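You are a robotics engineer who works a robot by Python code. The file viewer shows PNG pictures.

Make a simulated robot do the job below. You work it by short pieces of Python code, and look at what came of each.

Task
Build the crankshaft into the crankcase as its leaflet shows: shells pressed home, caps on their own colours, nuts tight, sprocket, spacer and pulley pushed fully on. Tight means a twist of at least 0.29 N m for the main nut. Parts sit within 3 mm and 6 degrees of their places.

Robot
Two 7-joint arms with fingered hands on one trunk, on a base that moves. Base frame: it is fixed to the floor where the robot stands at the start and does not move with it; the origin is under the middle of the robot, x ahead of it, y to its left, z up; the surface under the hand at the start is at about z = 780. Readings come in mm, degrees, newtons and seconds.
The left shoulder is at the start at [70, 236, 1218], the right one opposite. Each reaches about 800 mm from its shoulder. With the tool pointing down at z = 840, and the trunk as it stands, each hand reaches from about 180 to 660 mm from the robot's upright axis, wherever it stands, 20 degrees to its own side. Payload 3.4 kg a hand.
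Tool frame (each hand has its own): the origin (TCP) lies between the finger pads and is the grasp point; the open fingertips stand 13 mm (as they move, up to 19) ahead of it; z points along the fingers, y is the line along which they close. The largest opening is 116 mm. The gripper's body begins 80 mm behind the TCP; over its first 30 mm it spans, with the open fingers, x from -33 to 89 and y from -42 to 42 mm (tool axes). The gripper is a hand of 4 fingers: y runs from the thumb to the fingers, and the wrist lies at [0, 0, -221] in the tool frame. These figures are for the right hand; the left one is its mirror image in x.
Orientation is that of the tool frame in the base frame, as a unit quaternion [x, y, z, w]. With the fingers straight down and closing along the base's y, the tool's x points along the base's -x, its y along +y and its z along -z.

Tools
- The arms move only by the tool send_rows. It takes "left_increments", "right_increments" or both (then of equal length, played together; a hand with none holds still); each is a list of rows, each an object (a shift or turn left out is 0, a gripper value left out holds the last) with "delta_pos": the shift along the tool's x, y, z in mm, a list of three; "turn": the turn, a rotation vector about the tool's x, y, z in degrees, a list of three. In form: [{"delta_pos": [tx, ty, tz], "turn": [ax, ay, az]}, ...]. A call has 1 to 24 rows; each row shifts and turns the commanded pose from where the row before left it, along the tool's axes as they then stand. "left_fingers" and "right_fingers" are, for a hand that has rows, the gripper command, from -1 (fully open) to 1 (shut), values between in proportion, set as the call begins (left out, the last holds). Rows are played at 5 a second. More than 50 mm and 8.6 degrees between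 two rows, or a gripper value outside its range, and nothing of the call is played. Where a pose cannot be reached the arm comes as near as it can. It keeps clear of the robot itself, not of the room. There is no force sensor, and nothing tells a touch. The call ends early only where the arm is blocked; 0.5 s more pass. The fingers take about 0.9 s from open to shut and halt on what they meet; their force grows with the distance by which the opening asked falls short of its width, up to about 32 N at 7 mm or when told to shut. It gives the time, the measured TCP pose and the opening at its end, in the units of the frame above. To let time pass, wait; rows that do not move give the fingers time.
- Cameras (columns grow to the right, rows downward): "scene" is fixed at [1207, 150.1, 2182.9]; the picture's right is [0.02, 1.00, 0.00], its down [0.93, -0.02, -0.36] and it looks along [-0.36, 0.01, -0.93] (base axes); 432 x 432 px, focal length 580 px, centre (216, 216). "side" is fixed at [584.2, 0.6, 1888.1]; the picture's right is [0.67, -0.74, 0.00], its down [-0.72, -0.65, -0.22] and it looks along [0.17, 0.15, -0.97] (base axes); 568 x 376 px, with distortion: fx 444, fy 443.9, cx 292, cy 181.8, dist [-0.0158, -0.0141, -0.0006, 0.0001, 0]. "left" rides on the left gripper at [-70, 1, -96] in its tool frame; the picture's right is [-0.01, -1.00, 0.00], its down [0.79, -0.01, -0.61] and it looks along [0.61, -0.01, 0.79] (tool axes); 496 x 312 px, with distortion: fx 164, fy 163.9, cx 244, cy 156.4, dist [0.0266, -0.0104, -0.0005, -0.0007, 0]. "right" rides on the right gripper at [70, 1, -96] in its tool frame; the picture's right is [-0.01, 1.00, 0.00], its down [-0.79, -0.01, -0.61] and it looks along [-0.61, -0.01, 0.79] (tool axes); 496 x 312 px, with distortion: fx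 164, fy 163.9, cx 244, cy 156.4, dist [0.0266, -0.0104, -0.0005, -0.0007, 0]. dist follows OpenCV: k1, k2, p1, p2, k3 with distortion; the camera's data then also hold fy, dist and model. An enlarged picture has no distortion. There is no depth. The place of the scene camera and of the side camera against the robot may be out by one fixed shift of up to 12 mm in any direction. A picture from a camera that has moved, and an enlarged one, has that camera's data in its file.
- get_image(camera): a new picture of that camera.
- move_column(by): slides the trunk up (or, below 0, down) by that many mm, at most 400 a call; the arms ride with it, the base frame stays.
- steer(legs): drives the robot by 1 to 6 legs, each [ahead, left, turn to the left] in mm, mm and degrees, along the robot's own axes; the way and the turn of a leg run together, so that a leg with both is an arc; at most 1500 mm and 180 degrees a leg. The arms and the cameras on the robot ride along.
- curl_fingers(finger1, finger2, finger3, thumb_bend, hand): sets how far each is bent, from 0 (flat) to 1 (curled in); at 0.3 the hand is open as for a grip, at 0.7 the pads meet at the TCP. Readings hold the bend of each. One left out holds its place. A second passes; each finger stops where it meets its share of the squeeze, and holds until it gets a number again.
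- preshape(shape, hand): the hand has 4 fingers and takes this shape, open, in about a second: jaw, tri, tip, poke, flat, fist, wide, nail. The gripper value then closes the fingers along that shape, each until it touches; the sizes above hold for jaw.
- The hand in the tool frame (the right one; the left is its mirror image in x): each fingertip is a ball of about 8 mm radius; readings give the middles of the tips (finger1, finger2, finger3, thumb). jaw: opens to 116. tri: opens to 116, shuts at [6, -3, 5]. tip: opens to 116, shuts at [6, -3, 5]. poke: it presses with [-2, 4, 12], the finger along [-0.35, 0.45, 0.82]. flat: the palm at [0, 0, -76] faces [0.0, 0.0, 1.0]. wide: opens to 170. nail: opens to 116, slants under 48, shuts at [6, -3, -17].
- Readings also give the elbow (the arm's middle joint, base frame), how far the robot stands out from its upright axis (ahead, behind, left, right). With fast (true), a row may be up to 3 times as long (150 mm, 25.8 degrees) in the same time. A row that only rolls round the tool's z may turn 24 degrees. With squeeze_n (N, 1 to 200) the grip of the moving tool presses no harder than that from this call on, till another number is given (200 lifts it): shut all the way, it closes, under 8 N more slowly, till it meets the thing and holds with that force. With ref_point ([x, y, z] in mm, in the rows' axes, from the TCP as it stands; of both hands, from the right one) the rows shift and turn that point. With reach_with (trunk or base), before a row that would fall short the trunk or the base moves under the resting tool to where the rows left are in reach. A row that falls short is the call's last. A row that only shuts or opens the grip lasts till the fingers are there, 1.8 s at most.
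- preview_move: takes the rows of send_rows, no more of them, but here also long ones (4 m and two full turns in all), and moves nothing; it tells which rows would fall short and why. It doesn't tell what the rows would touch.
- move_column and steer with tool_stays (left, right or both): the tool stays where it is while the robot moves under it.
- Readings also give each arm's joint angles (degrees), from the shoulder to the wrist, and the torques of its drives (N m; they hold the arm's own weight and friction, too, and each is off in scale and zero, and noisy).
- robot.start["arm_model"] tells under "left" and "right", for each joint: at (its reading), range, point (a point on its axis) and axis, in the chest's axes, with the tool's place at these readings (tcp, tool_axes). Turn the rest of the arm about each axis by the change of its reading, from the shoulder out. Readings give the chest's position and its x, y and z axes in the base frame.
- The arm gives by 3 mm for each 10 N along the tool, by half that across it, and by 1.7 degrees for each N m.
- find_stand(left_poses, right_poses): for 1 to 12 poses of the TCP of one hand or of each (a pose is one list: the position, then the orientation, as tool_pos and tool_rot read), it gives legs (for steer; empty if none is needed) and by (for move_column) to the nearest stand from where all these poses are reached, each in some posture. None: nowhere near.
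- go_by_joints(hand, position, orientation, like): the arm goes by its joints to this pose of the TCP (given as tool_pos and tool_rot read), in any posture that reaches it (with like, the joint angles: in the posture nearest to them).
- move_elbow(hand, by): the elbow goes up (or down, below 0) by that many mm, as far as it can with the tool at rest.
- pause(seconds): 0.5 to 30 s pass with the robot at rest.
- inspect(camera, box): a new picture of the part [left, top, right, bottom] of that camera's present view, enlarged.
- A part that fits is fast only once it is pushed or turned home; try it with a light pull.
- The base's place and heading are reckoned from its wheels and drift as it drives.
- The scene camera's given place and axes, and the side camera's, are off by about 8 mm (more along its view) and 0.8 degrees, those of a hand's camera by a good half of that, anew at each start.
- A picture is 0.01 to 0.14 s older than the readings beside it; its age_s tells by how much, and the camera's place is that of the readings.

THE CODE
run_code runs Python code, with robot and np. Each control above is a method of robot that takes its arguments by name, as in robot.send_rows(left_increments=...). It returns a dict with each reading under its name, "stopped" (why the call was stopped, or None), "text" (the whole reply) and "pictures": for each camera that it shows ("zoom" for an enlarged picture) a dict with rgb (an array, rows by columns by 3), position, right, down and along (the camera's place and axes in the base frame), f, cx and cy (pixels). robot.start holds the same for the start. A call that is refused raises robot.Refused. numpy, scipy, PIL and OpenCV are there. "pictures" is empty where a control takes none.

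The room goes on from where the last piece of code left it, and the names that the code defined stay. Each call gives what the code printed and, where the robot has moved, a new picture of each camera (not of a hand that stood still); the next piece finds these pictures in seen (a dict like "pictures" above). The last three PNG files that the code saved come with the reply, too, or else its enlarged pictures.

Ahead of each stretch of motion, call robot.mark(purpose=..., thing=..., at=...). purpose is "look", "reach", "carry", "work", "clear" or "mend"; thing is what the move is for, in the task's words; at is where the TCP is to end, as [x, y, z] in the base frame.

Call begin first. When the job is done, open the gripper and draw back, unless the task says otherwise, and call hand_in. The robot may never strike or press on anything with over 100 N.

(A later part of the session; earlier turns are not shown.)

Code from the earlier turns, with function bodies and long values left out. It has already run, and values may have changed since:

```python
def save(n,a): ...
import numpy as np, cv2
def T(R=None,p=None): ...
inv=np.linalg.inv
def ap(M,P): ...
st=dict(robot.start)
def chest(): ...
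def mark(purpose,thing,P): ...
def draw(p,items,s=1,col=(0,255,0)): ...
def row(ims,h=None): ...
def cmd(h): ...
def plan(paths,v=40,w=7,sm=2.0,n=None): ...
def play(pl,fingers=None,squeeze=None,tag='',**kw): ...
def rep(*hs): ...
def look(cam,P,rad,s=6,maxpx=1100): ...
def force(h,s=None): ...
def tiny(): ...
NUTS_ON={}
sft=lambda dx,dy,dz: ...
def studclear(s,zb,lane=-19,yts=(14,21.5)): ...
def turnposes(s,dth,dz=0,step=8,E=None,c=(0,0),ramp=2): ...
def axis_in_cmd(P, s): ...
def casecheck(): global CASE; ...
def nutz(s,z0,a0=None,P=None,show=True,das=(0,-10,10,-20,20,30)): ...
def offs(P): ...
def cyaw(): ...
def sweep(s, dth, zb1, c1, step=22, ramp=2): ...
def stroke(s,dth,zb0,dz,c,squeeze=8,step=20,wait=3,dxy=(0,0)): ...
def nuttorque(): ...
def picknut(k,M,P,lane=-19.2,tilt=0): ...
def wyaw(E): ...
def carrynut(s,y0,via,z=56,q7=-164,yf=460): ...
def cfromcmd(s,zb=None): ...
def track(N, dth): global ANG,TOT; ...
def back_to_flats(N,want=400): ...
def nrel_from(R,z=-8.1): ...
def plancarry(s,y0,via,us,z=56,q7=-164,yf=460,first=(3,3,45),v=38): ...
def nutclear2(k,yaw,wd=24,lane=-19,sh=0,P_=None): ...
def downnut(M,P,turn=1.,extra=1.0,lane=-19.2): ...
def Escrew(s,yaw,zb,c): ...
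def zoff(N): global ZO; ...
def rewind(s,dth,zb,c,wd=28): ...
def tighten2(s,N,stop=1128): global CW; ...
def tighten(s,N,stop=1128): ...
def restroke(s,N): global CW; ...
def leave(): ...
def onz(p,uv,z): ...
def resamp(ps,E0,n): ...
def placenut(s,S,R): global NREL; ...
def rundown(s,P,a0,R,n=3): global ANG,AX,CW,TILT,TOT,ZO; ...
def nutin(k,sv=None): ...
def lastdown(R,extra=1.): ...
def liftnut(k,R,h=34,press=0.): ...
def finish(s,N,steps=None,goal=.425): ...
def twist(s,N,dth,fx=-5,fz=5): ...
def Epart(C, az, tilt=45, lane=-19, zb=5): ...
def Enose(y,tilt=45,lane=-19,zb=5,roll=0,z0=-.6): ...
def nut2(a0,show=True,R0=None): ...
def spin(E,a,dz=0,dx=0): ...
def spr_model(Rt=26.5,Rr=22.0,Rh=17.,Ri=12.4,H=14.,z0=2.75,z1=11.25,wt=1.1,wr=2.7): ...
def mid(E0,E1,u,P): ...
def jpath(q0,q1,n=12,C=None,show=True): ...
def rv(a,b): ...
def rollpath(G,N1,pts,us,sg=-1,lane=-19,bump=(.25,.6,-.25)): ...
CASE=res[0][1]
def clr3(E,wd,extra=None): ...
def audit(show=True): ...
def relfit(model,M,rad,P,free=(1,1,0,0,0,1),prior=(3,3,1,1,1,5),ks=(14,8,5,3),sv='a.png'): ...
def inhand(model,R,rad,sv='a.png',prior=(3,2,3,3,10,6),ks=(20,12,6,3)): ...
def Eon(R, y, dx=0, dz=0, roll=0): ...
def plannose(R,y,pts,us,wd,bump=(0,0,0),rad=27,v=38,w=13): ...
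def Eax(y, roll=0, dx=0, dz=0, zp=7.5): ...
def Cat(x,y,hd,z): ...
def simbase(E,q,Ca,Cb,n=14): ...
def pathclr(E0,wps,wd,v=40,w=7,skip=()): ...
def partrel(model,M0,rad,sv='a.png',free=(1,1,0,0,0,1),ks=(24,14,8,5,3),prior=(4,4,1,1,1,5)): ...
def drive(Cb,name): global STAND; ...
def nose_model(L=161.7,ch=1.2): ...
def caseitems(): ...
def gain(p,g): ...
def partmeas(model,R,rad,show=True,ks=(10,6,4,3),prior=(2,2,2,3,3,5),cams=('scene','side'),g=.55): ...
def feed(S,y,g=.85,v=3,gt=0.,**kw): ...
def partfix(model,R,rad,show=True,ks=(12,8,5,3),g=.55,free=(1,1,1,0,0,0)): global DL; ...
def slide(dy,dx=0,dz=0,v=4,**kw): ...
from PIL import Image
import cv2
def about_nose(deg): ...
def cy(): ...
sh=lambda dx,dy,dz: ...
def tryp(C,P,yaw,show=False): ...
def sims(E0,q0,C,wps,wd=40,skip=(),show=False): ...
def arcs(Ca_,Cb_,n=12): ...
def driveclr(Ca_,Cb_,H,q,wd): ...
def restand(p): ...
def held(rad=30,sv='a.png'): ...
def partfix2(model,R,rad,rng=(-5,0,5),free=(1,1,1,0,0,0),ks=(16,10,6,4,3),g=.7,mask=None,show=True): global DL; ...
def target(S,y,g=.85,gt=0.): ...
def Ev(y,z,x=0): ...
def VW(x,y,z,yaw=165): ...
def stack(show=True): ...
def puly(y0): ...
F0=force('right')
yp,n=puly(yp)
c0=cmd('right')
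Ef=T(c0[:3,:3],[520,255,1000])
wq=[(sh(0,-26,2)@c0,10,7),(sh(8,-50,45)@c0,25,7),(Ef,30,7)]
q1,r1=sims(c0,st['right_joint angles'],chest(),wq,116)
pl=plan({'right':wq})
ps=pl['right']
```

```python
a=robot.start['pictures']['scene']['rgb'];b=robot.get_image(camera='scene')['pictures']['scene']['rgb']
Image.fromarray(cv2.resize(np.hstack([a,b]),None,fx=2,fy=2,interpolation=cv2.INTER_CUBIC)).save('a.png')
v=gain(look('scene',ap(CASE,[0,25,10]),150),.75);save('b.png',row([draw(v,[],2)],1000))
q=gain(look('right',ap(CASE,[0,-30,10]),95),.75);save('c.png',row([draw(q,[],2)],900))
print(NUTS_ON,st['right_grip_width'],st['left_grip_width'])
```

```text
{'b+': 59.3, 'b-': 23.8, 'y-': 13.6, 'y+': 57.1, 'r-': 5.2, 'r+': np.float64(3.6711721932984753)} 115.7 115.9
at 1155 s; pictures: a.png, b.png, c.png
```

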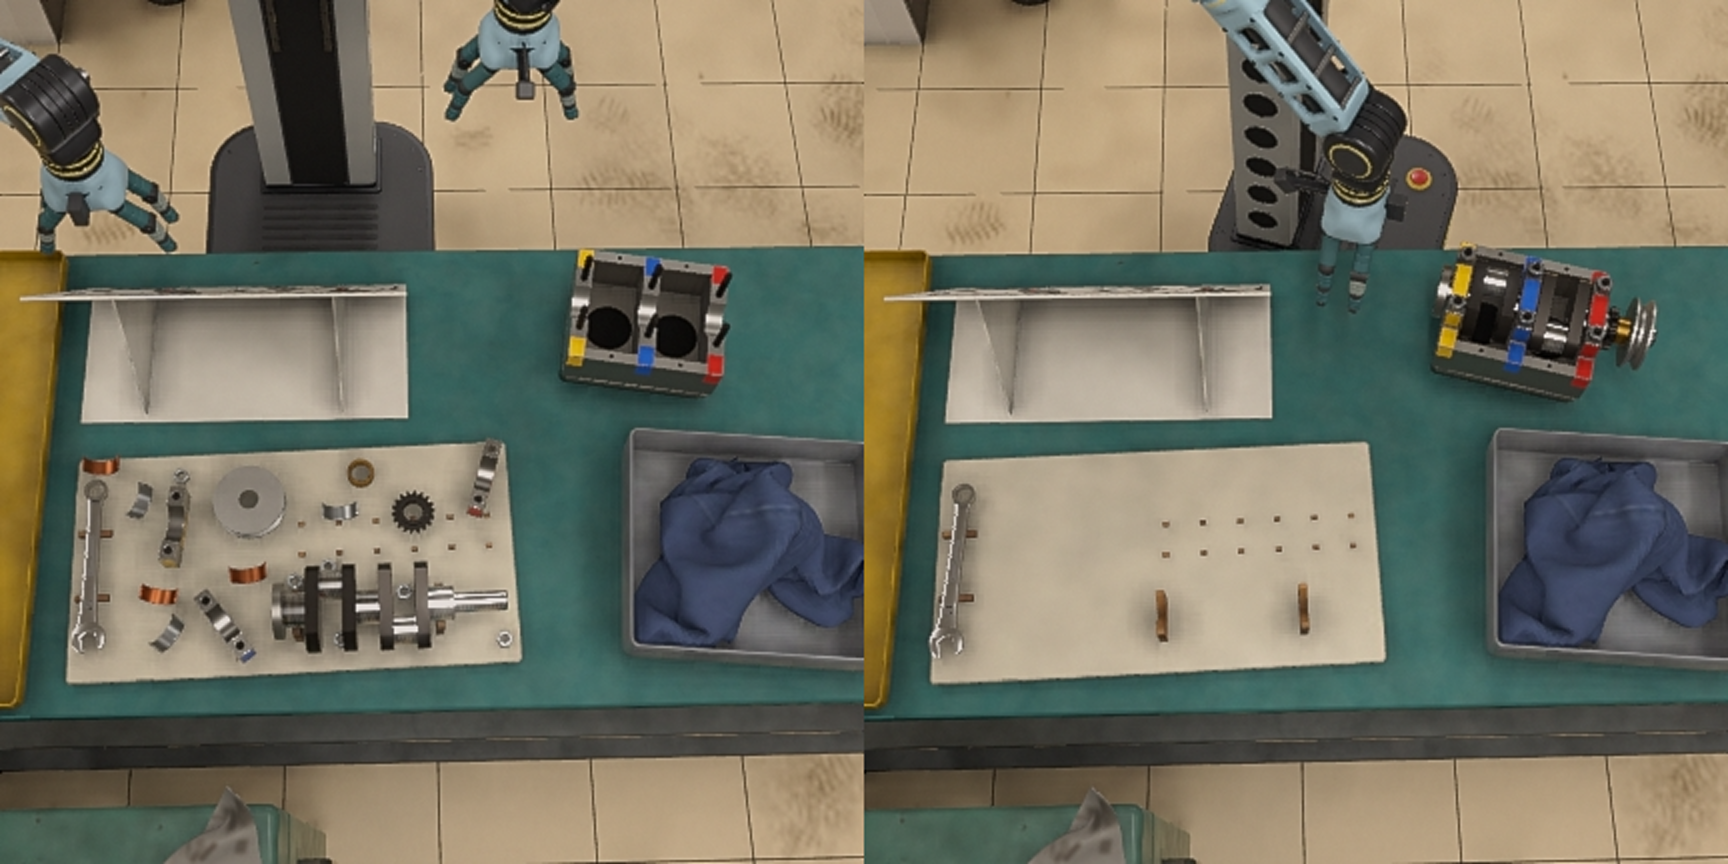

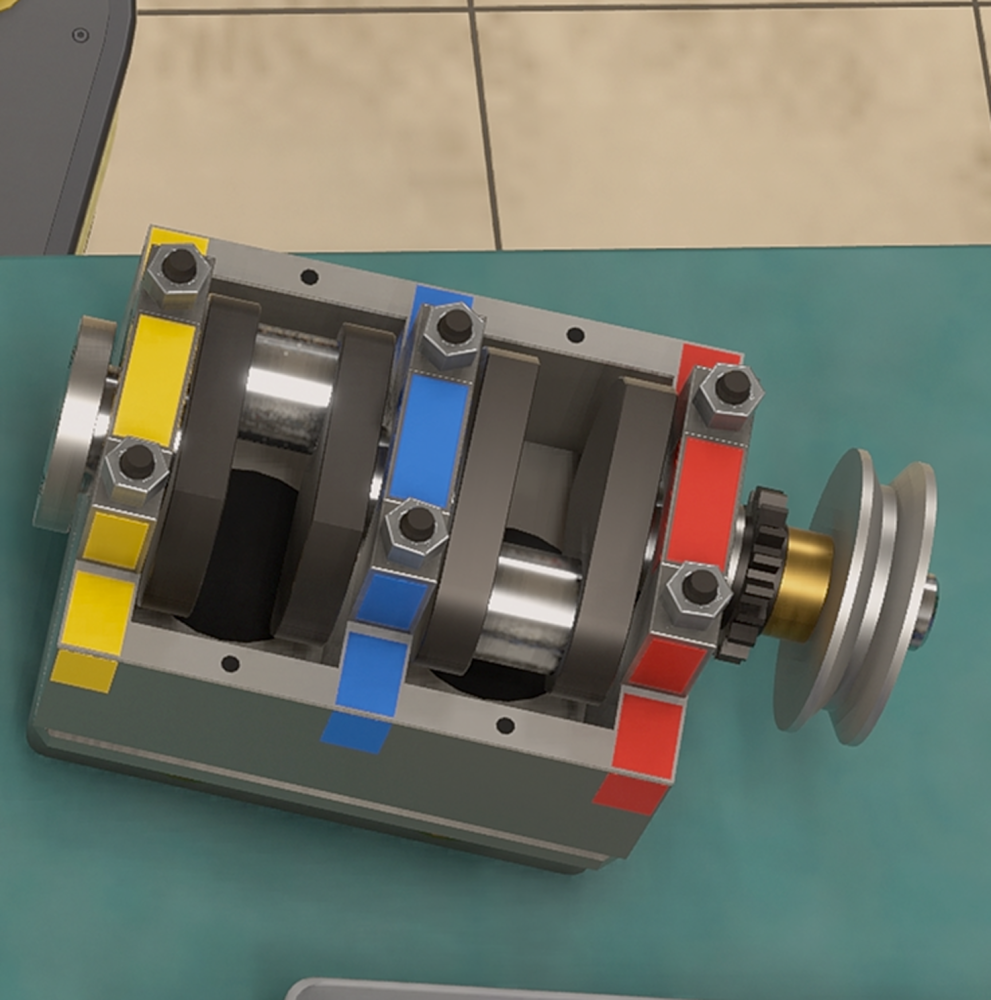

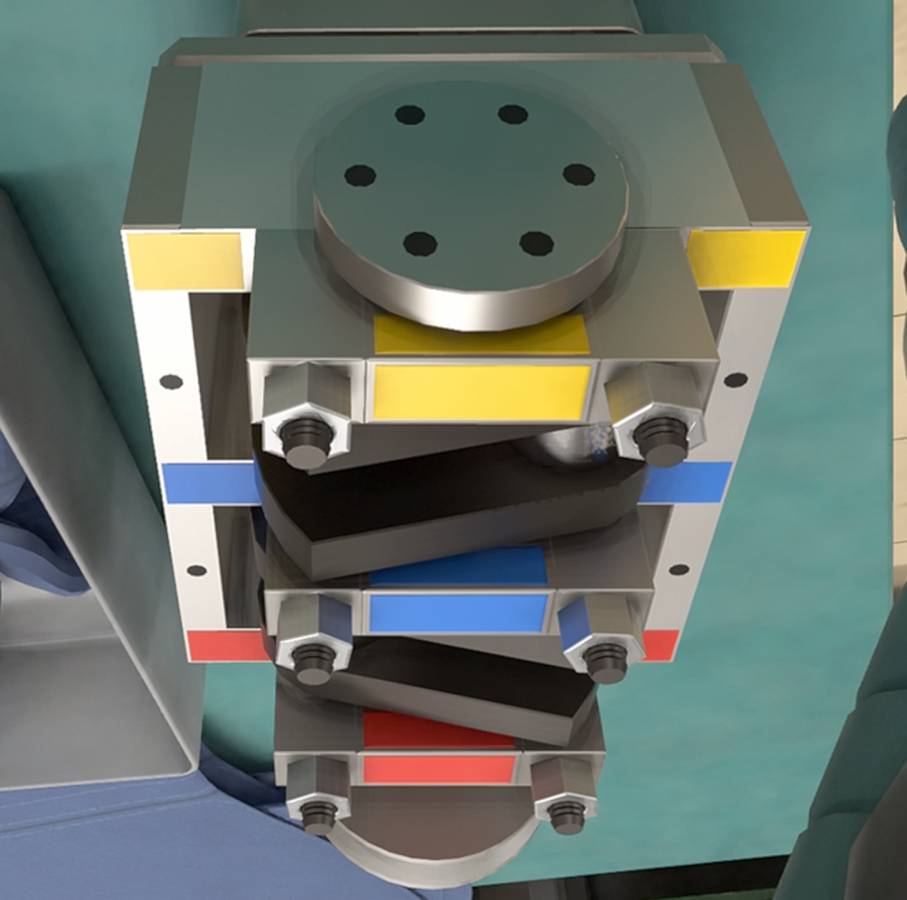

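Request:
hand_in()

```text
Handed in.
```

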